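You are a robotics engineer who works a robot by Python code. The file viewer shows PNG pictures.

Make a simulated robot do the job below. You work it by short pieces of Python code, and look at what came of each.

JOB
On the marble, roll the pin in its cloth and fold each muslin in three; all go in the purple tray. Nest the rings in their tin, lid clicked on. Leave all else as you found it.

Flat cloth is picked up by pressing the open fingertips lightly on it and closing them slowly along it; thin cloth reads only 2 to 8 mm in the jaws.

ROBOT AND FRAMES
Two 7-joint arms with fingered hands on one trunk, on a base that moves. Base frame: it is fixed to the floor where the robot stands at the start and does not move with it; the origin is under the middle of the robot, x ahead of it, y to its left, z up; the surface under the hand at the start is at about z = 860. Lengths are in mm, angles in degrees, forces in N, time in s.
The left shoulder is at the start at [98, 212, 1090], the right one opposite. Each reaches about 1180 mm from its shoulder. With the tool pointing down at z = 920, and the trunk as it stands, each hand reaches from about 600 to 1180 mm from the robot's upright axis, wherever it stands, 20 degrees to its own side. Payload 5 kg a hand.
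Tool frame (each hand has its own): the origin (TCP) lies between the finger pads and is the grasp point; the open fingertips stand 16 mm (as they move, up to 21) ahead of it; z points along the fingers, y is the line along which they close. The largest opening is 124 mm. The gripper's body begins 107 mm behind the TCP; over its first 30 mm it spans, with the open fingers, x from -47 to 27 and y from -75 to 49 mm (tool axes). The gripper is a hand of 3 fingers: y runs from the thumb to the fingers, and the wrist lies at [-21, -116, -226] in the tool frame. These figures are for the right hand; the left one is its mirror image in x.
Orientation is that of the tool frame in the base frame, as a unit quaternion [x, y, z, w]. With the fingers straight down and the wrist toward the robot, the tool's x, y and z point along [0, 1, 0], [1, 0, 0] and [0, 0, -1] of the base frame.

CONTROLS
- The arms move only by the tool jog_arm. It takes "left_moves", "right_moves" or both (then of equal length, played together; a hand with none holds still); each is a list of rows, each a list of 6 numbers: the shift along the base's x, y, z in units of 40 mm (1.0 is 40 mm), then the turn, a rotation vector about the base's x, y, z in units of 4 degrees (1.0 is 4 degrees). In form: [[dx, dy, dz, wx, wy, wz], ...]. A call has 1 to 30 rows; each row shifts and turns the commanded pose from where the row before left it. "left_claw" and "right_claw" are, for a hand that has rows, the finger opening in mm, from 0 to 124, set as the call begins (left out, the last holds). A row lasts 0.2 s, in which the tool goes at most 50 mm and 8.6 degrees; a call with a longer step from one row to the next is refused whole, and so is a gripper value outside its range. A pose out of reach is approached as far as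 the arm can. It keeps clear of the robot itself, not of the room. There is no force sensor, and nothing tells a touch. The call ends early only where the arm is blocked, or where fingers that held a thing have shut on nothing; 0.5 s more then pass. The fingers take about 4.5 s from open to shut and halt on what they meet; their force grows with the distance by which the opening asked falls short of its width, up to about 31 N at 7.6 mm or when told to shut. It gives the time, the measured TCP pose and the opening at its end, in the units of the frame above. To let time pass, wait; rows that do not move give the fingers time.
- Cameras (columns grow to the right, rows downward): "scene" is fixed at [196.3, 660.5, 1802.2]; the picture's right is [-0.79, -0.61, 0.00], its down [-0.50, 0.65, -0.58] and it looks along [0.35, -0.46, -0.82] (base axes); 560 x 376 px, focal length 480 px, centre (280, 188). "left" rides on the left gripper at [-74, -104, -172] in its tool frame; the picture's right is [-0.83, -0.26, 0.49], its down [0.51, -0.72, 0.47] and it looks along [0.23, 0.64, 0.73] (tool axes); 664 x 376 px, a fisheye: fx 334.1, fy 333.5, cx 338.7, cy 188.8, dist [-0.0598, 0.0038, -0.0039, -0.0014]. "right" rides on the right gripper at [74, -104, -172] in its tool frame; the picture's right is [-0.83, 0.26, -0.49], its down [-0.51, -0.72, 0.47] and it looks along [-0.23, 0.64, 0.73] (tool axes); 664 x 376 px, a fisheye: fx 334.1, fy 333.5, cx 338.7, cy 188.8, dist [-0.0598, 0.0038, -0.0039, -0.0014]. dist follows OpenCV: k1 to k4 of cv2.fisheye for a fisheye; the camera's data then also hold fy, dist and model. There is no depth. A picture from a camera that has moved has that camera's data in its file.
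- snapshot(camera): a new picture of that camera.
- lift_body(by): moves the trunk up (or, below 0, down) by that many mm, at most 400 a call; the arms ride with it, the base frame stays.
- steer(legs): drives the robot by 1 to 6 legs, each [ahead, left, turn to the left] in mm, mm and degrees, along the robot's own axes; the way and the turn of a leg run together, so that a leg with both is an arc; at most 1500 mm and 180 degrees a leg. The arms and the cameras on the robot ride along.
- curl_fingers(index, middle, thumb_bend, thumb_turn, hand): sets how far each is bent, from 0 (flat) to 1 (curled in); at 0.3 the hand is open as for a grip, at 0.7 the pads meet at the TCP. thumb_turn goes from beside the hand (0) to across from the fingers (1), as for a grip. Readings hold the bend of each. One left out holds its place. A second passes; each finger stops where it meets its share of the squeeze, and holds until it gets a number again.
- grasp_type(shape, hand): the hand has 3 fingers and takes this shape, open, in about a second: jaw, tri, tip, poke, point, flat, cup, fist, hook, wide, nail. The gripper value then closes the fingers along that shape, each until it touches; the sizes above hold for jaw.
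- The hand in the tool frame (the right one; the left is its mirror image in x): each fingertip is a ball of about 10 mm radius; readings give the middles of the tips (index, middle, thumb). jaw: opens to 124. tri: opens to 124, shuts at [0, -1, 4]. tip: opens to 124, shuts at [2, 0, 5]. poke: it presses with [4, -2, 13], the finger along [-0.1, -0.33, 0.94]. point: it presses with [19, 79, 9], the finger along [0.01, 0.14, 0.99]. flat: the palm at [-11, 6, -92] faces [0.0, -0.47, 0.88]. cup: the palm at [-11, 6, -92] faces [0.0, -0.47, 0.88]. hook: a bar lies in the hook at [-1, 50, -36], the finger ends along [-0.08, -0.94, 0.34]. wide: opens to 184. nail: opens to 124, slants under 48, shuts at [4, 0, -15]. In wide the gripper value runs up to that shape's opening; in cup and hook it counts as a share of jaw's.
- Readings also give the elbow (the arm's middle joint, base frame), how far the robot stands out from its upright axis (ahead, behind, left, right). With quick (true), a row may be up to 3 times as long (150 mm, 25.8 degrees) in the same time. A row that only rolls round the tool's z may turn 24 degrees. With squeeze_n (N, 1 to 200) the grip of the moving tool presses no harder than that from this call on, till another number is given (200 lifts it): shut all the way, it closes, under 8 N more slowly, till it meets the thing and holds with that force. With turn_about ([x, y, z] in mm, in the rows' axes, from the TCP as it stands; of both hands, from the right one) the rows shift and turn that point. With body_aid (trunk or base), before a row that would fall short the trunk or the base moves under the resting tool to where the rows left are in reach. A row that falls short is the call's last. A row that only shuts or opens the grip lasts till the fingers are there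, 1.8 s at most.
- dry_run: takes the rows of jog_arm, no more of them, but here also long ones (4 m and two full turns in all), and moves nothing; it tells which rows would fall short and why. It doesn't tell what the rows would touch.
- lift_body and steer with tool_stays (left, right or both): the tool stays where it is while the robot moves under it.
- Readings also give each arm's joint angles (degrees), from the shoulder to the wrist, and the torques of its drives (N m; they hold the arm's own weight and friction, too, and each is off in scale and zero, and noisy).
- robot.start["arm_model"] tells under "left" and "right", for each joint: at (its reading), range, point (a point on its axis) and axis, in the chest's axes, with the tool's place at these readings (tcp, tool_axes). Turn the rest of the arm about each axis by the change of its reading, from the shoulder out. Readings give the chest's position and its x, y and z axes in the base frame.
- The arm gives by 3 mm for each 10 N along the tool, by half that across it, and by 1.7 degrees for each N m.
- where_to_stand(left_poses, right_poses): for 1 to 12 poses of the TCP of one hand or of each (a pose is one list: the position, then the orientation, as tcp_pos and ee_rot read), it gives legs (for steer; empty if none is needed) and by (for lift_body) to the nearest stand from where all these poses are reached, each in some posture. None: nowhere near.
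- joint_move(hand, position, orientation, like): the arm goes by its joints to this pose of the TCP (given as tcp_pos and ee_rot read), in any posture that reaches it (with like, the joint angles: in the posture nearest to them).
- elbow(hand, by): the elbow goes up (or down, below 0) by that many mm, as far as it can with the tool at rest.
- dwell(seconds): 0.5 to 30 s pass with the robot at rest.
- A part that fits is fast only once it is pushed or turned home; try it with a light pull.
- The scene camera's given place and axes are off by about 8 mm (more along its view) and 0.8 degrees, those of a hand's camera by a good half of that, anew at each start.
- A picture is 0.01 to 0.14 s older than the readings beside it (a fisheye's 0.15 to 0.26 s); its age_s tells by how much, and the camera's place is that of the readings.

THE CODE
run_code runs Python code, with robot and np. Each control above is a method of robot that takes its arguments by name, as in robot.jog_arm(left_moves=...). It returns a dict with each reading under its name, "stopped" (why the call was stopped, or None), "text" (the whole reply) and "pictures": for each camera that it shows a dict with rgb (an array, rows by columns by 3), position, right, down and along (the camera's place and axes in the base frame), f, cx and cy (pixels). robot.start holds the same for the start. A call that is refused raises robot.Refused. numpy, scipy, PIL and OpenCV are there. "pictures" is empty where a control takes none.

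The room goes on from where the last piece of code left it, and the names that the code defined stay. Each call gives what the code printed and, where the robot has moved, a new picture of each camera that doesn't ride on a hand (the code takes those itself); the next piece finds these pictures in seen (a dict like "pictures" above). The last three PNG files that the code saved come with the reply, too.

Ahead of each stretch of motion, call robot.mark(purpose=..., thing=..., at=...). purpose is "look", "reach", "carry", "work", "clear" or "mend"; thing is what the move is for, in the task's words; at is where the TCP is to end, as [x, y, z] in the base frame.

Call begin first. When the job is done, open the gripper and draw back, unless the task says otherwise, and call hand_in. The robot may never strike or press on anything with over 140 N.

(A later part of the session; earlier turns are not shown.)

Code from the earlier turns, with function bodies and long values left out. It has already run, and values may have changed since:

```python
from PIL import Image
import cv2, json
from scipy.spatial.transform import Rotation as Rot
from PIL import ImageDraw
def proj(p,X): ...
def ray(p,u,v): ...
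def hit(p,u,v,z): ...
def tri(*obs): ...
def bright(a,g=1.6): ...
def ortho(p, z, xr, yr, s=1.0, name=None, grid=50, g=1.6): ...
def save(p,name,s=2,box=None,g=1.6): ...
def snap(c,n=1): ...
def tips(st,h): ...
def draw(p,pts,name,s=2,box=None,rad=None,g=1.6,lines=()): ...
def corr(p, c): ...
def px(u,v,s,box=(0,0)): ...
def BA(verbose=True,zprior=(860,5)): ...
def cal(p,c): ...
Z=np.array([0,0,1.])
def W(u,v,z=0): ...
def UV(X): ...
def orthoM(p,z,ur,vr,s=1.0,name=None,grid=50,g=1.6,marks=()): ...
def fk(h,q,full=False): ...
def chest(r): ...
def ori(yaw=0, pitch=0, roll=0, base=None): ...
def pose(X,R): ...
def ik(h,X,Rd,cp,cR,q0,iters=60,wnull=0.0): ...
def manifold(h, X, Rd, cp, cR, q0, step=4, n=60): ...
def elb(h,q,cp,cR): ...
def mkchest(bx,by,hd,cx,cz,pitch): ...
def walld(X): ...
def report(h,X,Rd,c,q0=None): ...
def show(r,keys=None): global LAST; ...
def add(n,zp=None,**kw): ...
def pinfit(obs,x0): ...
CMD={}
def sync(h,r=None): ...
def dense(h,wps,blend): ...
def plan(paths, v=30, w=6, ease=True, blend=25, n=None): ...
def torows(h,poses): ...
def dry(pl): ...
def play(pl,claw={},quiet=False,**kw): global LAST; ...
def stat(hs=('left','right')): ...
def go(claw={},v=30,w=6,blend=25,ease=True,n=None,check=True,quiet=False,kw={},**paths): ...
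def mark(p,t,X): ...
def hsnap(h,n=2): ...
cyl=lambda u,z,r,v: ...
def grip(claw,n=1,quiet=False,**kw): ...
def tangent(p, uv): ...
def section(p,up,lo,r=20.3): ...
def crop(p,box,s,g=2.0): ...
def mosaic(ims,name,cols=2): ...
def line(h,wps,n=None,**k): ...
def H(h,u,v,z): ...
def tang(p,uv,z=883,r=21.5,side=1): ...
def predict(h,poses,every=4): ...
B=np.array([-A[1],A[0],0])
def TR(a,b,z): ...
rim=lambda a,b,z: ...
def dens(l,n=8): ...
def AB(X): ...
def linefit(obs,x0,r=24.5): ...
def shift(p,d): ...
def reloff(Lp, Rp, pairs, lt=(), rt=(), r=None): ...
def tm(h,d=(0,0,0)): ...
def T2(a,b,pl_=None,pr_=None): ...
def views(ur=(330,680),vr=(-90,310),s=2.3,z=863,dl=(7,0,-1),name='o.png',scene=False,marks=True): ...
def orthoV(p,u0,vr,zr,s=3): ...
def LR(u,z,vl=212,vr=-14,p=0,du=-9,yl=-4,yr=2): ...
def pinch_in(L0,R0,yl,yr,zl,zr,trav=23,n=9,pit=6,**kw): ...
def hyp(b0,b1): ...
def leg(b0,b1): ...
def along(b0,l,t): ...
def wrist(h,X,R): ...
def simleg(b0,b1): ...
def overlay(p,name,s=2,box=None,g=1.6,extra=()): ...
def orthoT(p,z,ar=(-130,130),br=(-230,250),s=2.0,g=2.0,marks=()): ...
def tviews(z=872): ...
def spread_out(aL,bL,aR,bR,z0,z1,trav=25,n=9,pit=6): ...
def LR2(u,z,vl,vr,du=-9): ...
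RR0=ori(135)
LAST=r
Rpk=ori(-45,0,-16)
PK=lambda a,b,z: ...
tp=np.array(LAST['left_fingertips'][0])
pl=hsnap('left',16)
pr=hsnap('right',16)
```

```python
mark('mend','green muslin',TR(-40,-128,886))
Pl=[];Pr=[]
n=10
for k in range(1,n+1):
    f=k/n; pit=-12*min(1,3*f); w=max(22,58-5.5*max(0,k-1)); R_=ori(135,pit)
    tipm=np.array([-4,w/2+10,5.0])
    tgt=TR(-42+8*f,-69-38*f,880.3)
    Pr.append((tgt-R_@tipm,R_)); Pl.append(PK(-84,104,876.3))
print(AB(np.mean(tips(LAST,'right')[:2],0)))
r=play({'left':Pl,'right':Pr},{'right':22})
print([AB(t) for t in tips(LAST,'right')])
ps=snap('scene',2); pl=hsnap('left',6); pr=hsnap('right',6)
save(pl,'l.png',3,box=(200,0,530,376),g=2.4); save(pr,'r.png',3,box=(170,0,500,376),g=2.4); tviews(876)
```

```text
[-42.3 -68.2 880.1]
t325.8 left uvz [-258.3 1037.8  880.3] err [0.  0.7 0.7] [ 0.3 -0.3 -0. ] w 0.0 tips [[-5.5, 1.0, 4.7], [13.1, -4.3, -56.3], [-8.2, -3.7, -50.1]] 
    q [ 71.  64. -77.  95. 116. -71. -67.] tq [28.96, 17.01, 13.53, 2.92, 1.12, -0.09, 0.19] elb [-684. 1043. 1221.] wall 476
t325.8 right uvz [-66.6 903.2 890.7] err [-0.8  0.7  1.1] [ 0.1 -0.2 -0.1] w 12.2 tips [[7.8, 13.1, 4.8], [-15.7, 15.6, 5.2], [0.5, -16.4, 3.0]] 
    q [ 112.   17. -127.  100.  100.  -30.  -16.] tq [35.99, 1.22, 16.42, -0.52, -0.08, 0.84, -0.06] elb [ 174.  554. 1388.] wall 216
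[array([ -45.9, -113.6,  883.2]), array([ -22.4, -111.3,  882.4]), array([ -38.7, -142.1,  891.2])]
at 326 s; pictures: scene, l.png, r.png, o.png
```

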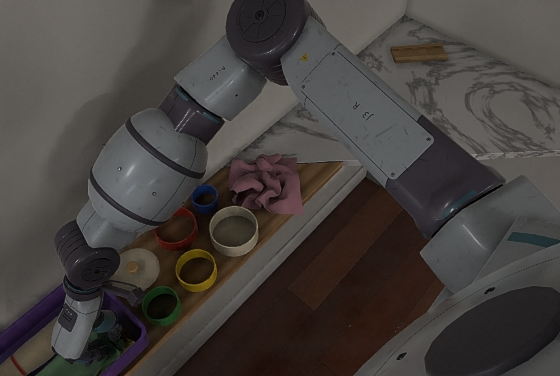

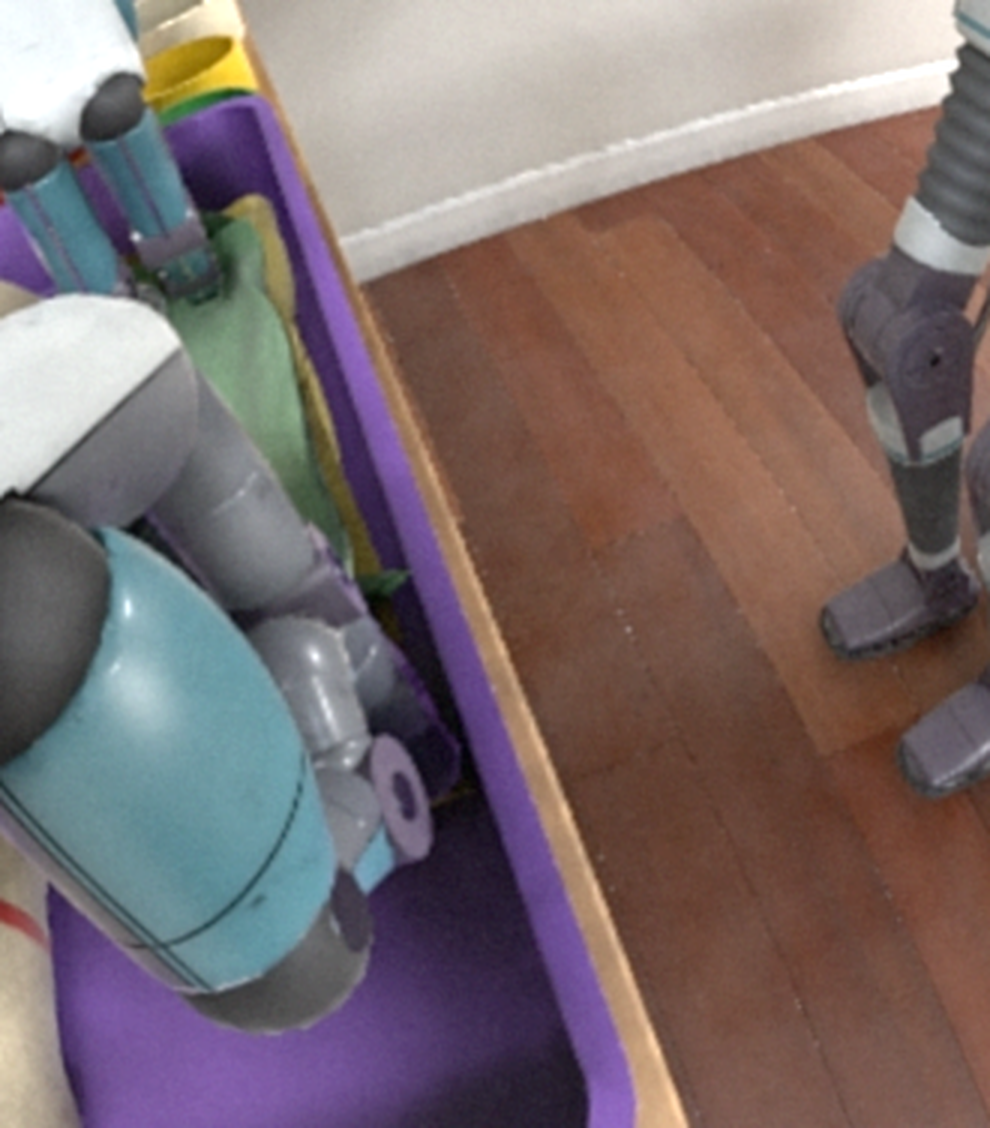

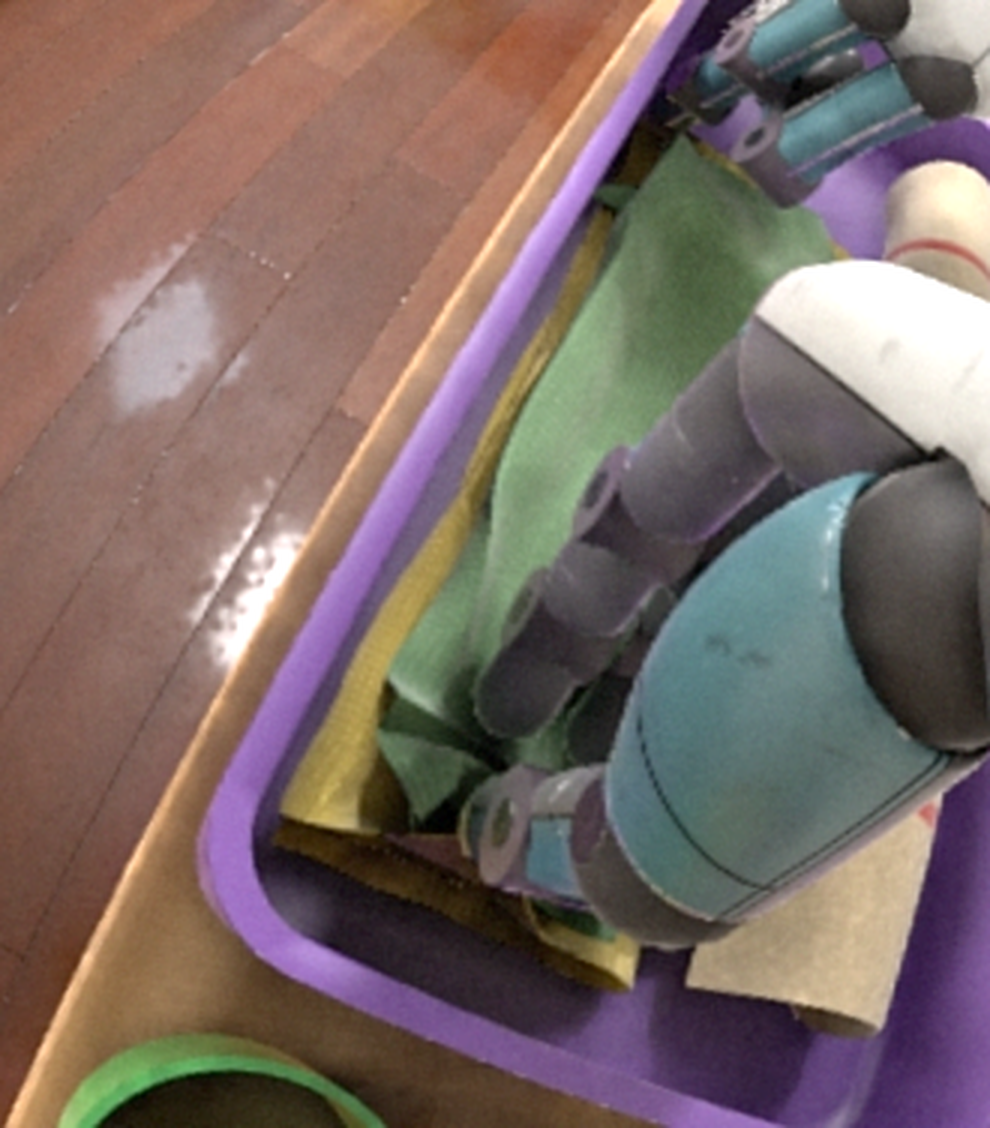

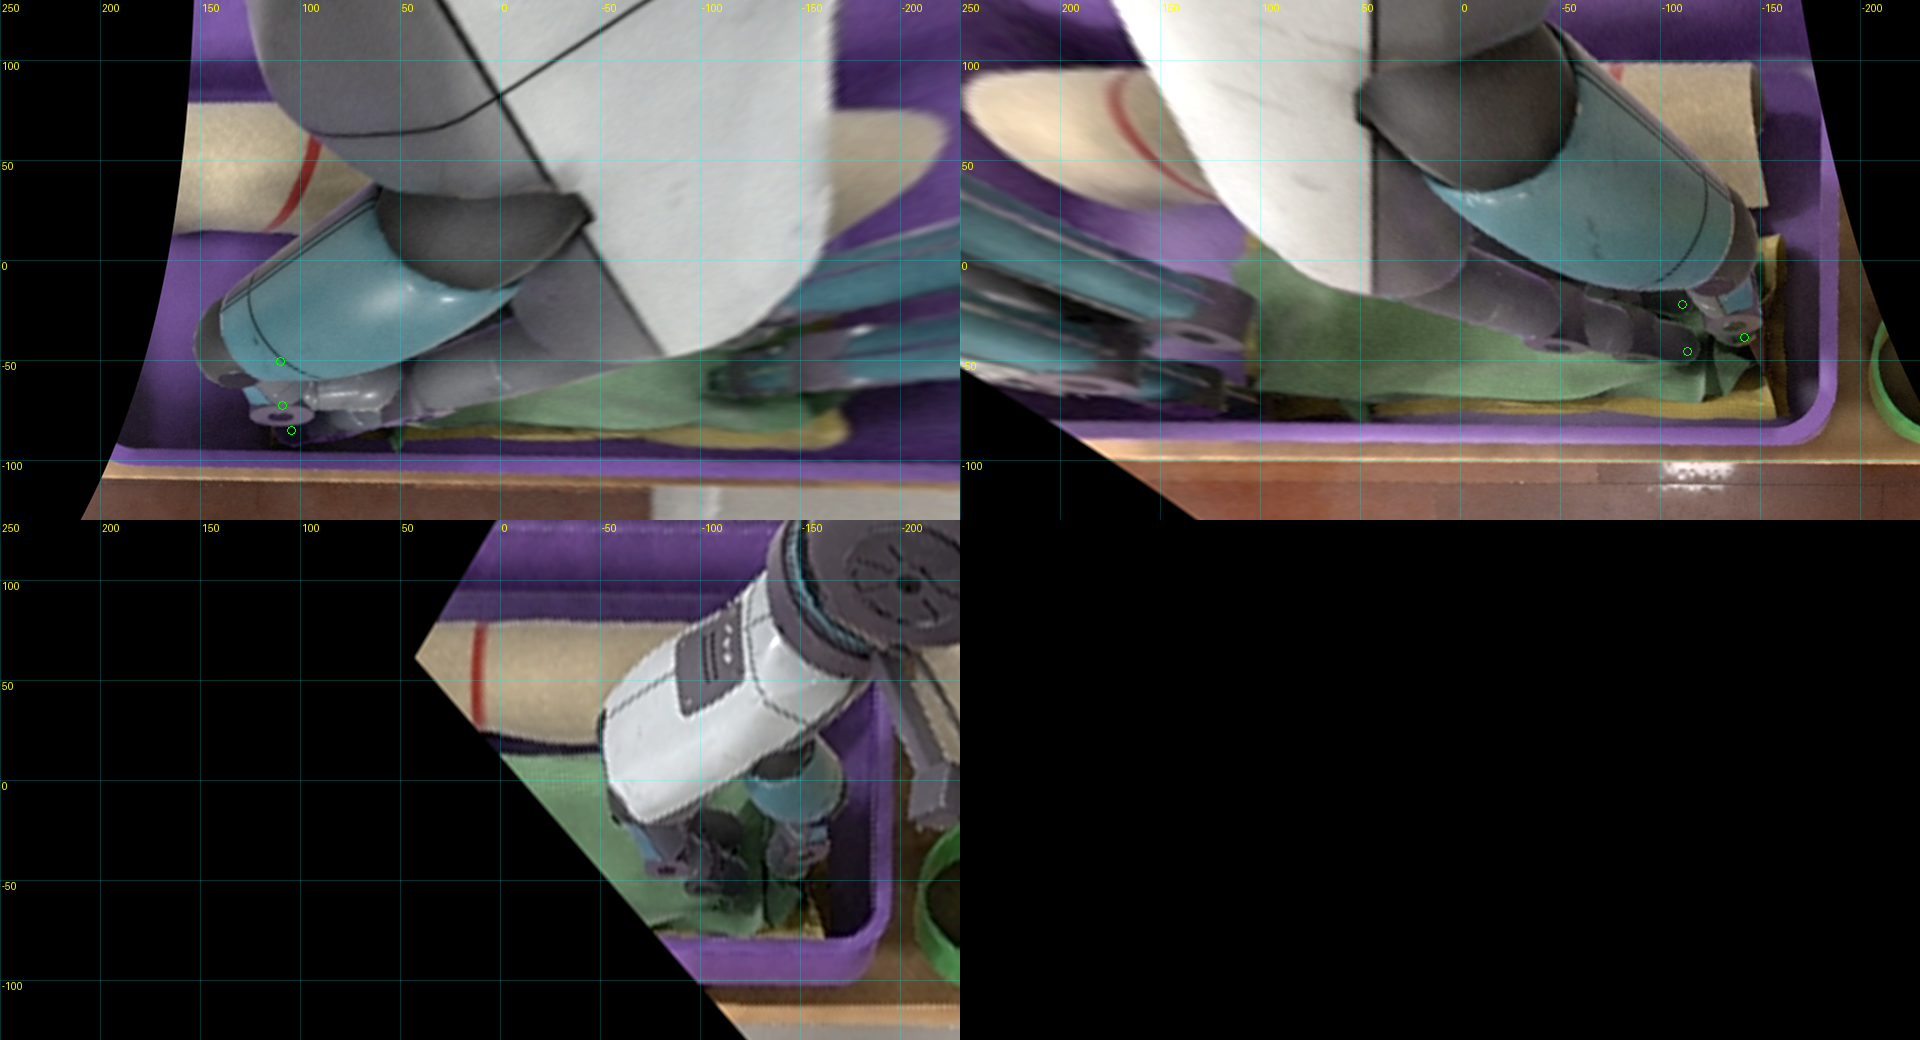

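```python
import inspect
pl=hsnap('left');pr=hsnap('right');ps=snap('scene',3)
mosaic([crop(pl,(0,0,664,376),1.5,1.5),crop(pr,(0,0,664,376),1.5,1.5)],'a.png',1)
save(ps,'s.png',3)
tviews(880)
```

```text
at 326 s; pictures: a.png, s.png, o.png
```

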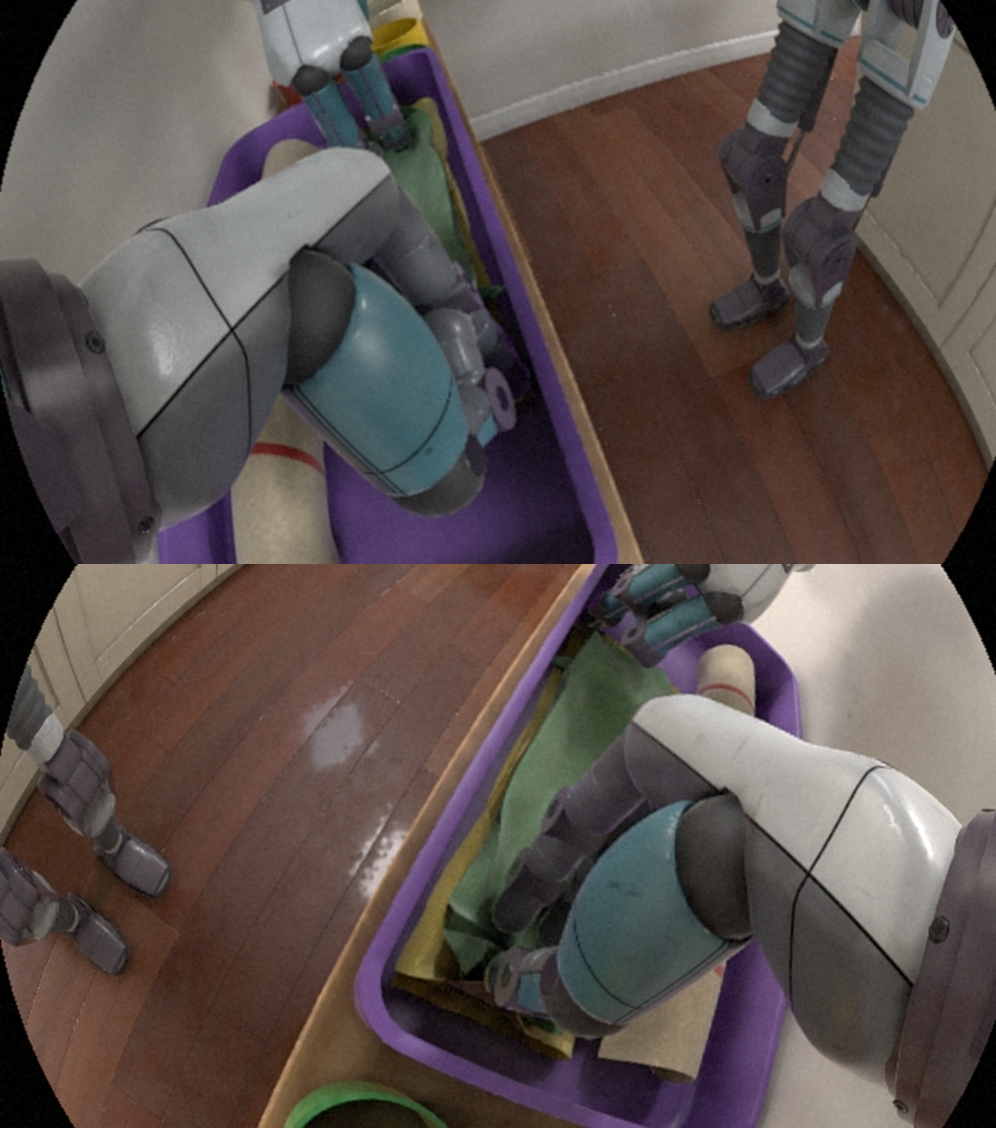

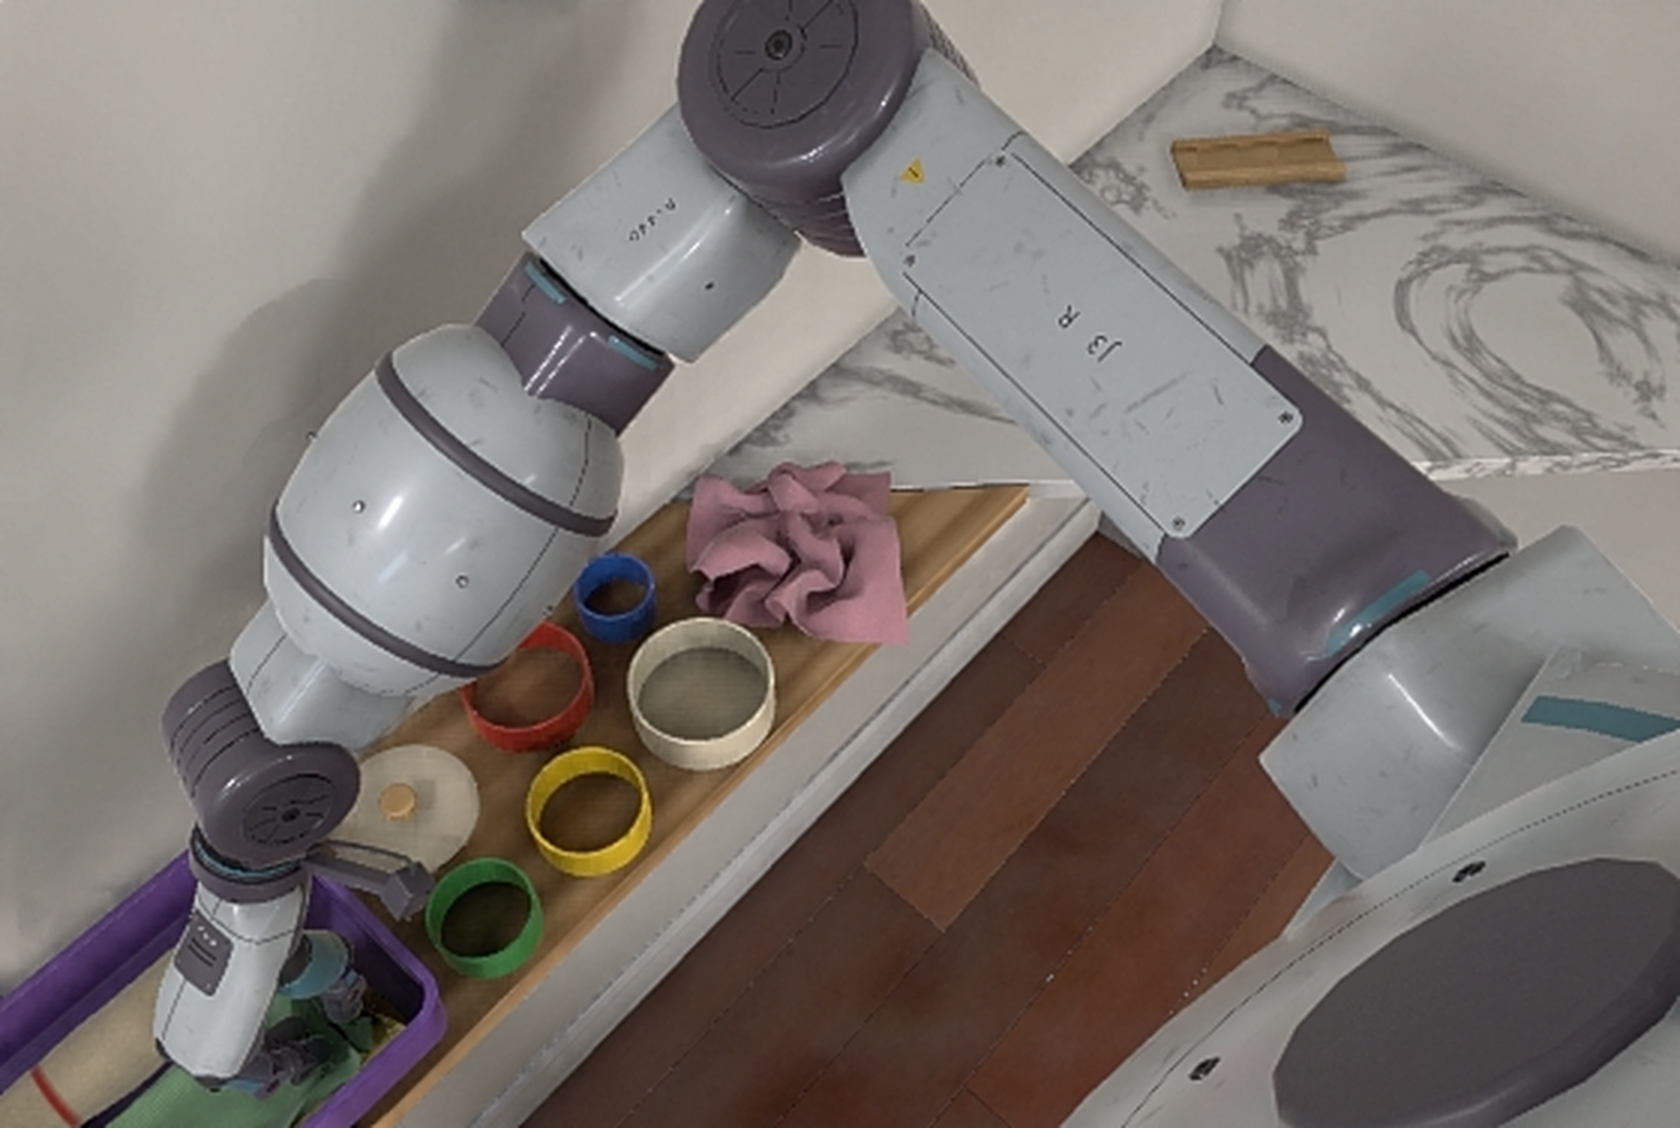

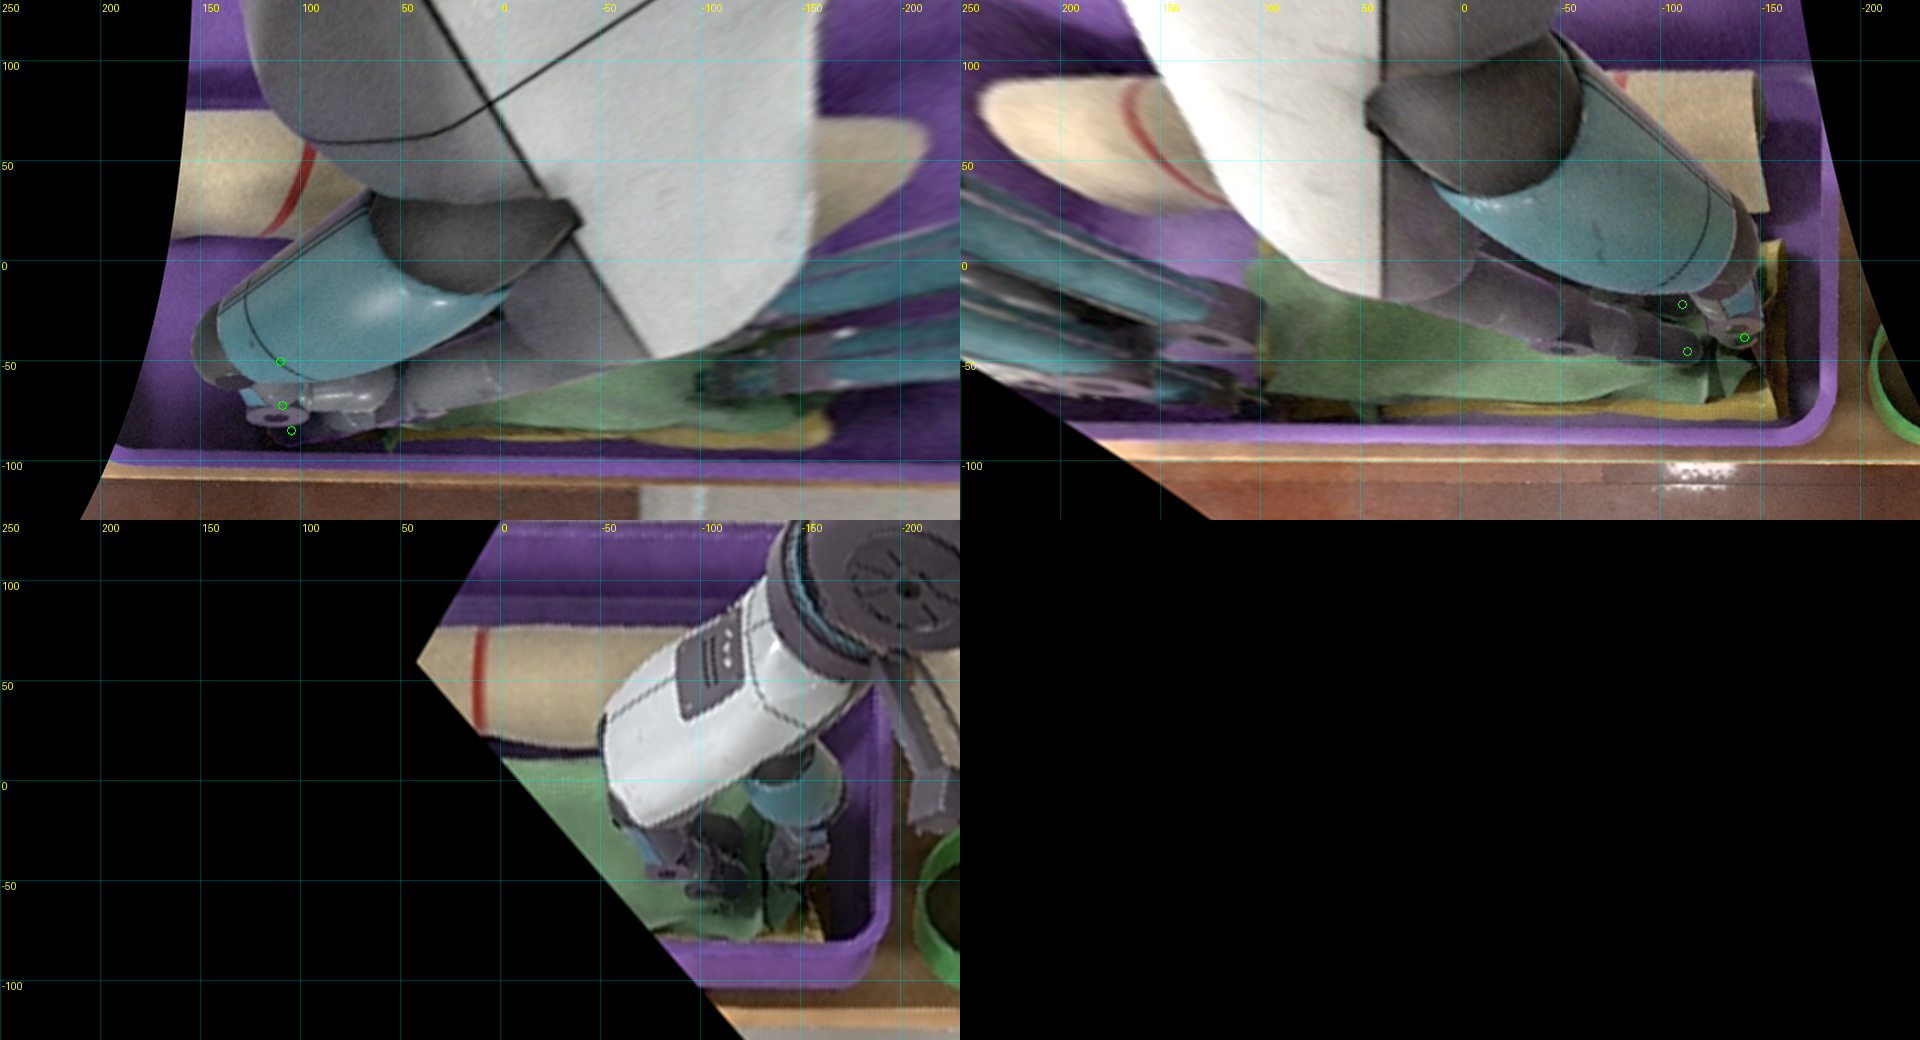

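```python
mark('clear','green muslin',TR(-38,-128,965))
XL,RL=CMD['left']; XR,RR=CMD['right']
print(AB(XL),AB(XR))
go(left=[(XL+12*Z,RL),(XL+95*Z+20*B,ori(-45,0,0))],right=[(XR+12*Z,RR),(TR(-38,-130,975),ori(135,-3))],claw={'right':44},v=[8,25],w=5)
pl=hsnap('left');pr=hsnap('right');ps=snap('scene',3)
mosaic([crop(pl,(100,0,500,376),2.4,1.8),crop(pr,(180,0,580,376),2.4,1.8)],'a.png',2)
tviews(878)
```

```text
[-79.  104.8 879.6] [ -38.  -126.5  889.6]
t327.6 left uvz [-272.2 1051.9  975. ] err [0.3 0.6 0.4] [-0. -0.  0.] w 0.0 tips [[-5.5, 1.0, 4.7], [13.1, -4.3, -56.3], [-8.2, -3.7, -50.1]] 
    q [ 72.  75. -70. 109. 113. -64. -68.] tq [23.26, 17.18, 15.5, 1.73, 1.03, 0.29, 0.18] elb [-758. 1023. 1274.] wall 543
t327.6 right uvz [-64.1 900.6 975.5] err [-0.8  0.6  0.5] [-0.2 -0.2  0. ] w 43.8 tips [[7.9, 31.3, 5.8], [-15.7, 31.9, 5.6], [0.0, -32.1, 3.2]] 
    q [ 114.   26. -119.  106.  105.  -31.  -22.] tq [36.56, 0.75, 19.28, 0.07, 0.26, 0.99, -0.03] elb [ 206.  489. 1403.] wall 239
at 328 s; pictures: scene, a.png, o.png
```

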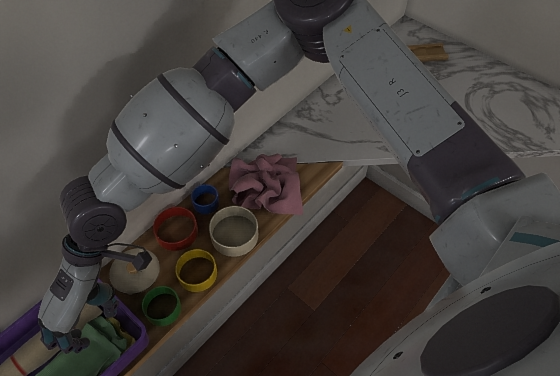

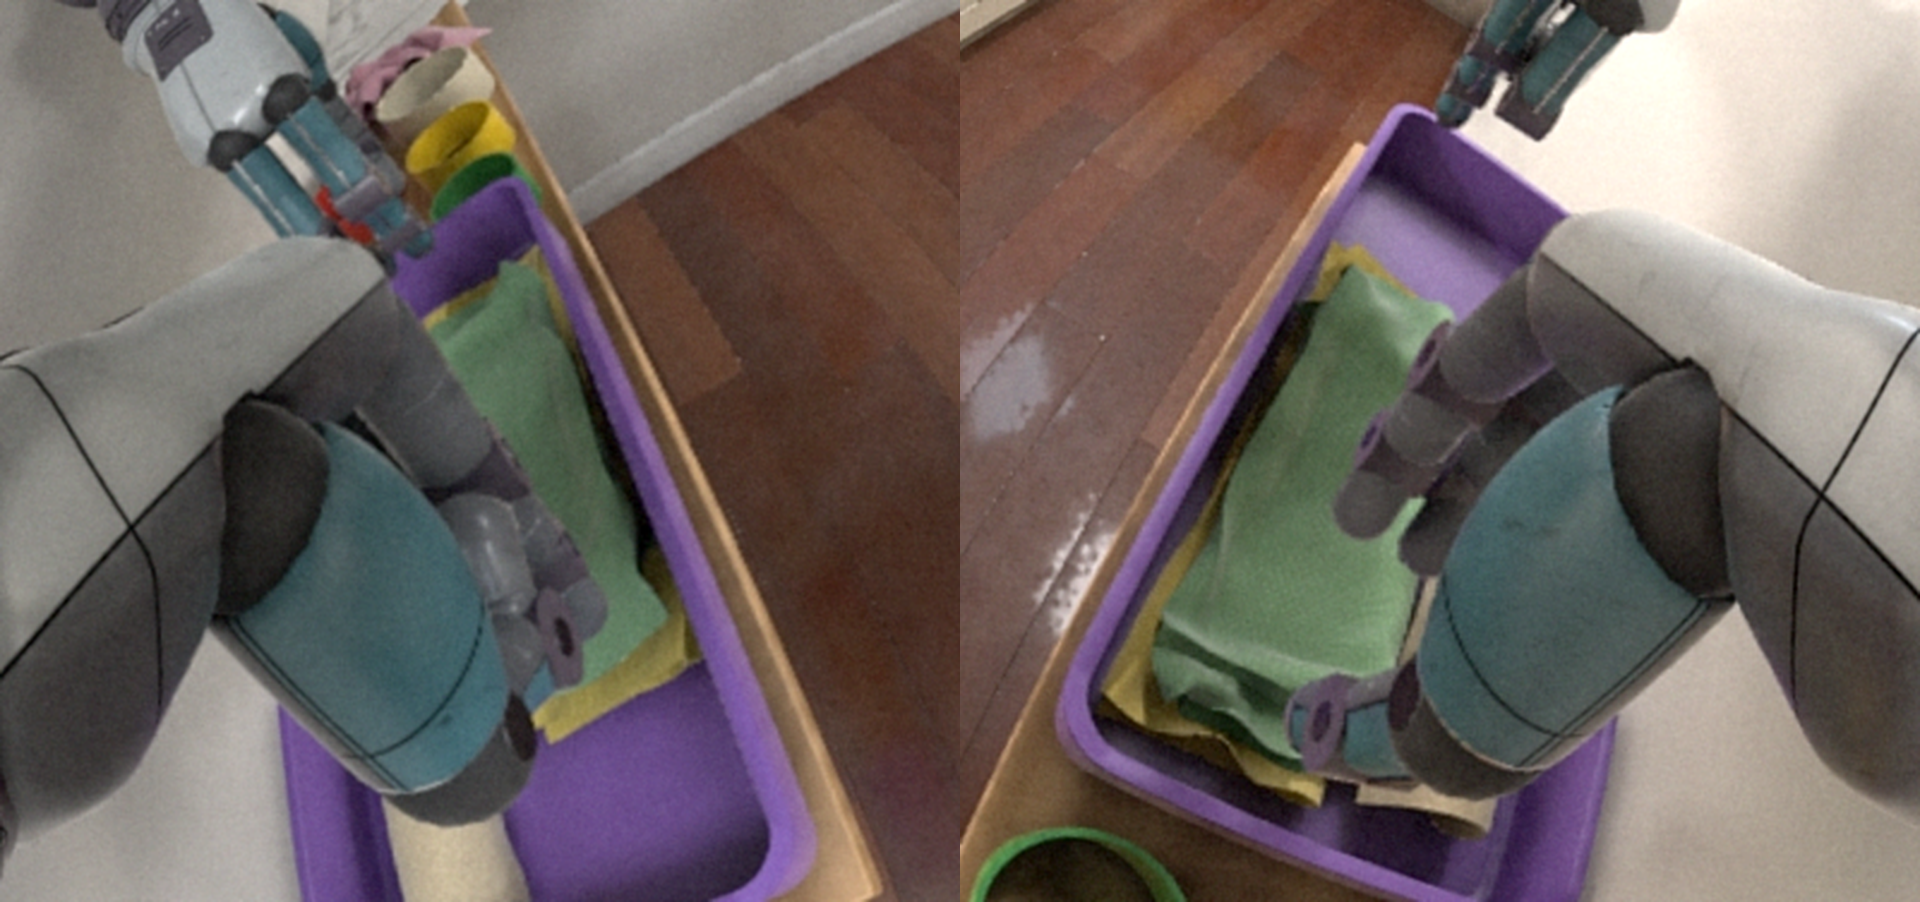

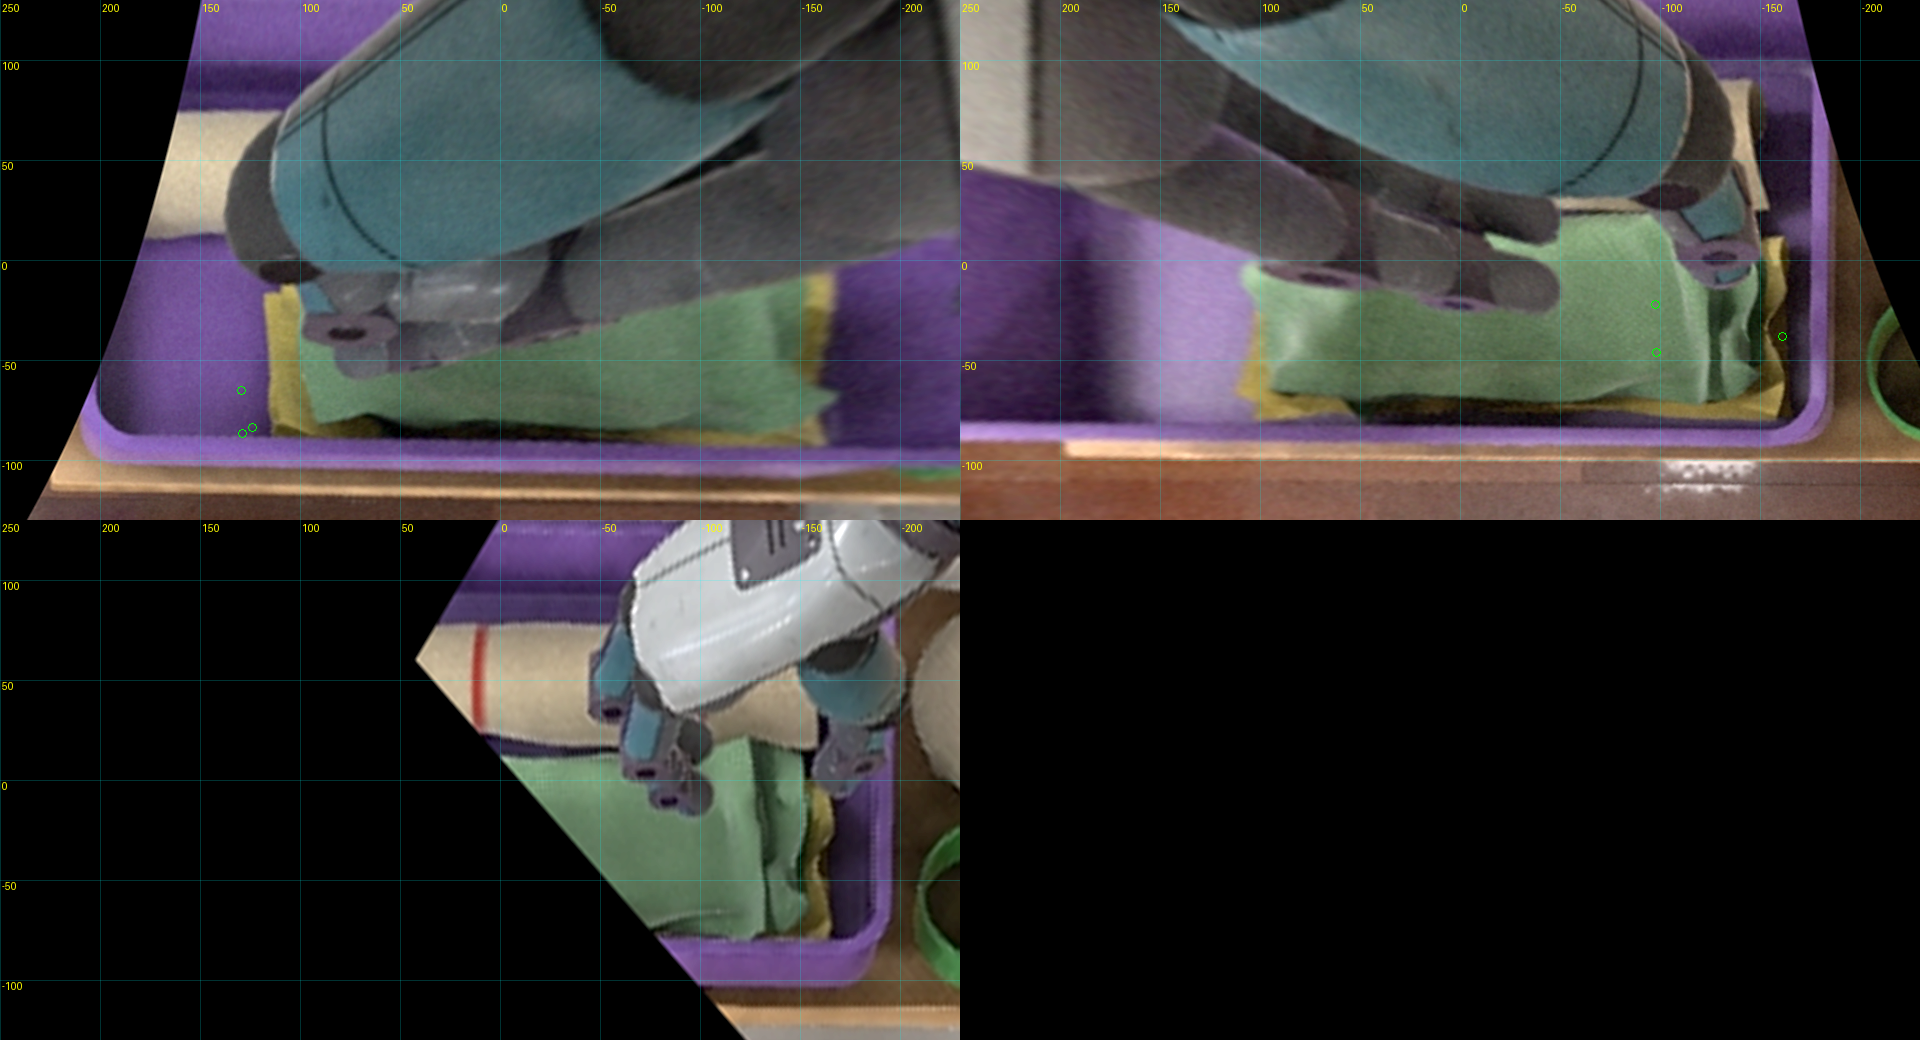

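```python
pl=hsnap('left',5);pr=hsnap('right',5);ps=snap('scene',6)
mosaic([crop(pr,(215,235,355,345),6.5,2.0),crop(pr,(295,85,405,175),8,2.0),crop(ps,(50,300,150,376),9,2.2),crop(pl,(290,205,420,315),6.5,2.2)],'a.png',2)
```

```text
at 328 s; pictures: a.png
```

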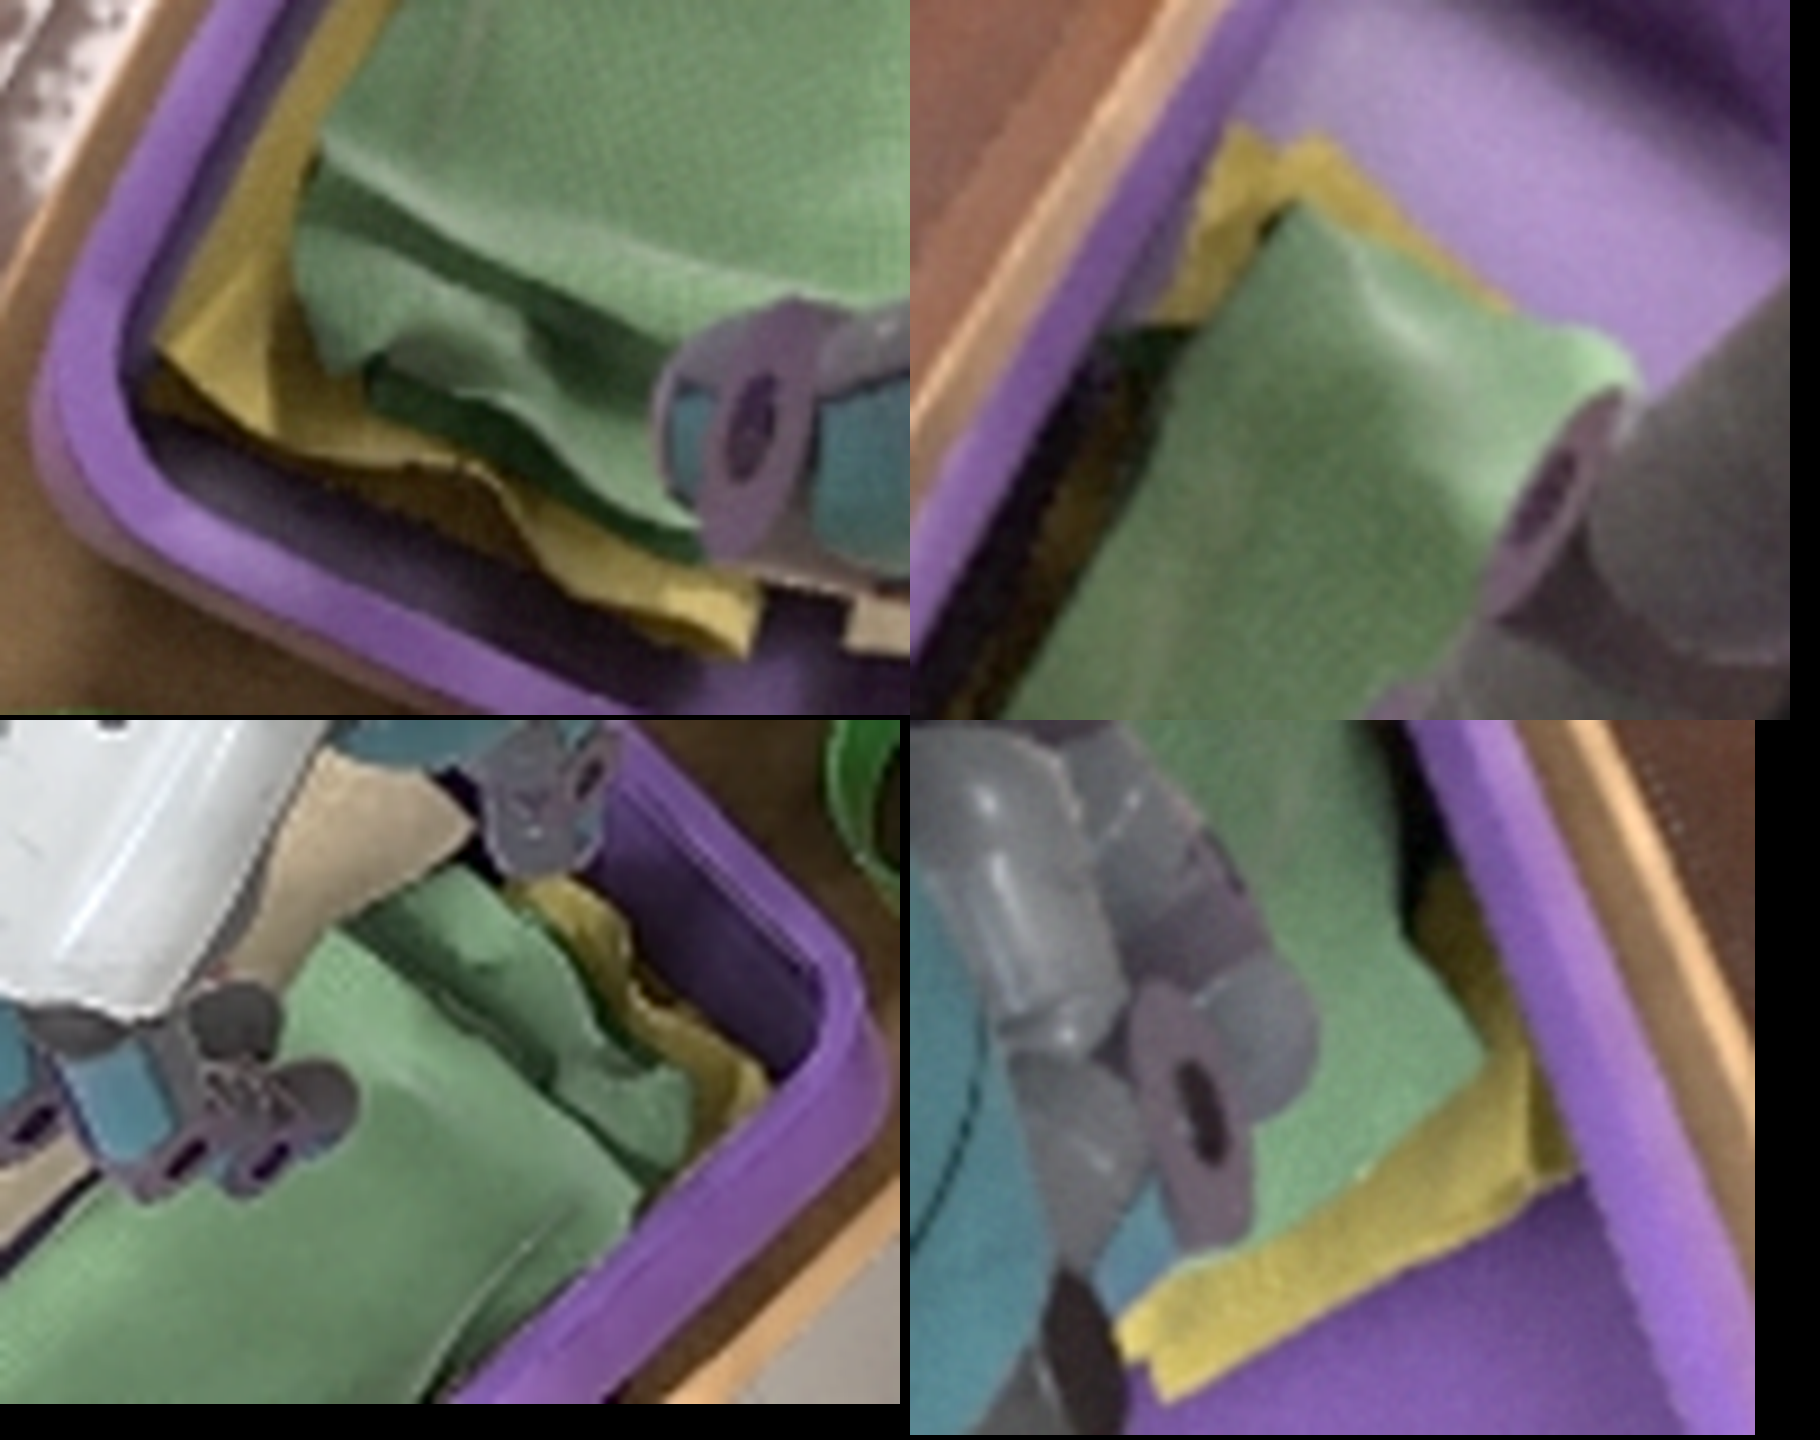

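```python
Xr=np.array(LAST['right_tcp_pos']); Rr=Rot.from_quat(LAST['right_ee_rot']).as_matrix()
def toolplane(p,X,R,x=0,yr=(-110,70),zr=(-130,30),s=5):
    ys=np.arange(yr[1],yr[0],-1/s); zs=np.arange(zr[0],zr[1],1/s)
    ZZ,YY=np.meshgrid(zs,ys,indexing='ij')
    P=X+x*R[:,0]+YY[...,None]*R[:,1]+ZZ[...,None]*R[:,2]
    uv=proj(p,P).astype(np.float32)
    im=Image.fromarray(bright(cv2.remap(p['rgb'],uv[...,0],uv[...,1],cv2.INTER_CUBIC),2.2)); d=ImageDraw.Draw(im,'RGBA')
    for y in range(-100,71,20):
        c=(yr[1]-y)*s; d.line([(c,0),(c,im.height)],fill=(0,255,255,60)); d.text((c+2,2),str(y),fill=(255,255,0,255))
    for z in range(-120,31,20):
        r_=(z-zr[0])*s; d.line([(0,r_),(im.width,r_)],fill=(0,255,255,60)); d.text((2,r_),str(z),fill=(255,255,0,255))
    return im
mosaic([toolplane(pr,Xr,Rr,0),toolplane(pr,Xr,Rr,12),orthoT(pr,914,(-110,50),(-220,-40),5),orthoT(pr,880,(-110,50),(-220,-40),5)],'a.png',2)
```

```text
at 328 s; pictures: a.png
```

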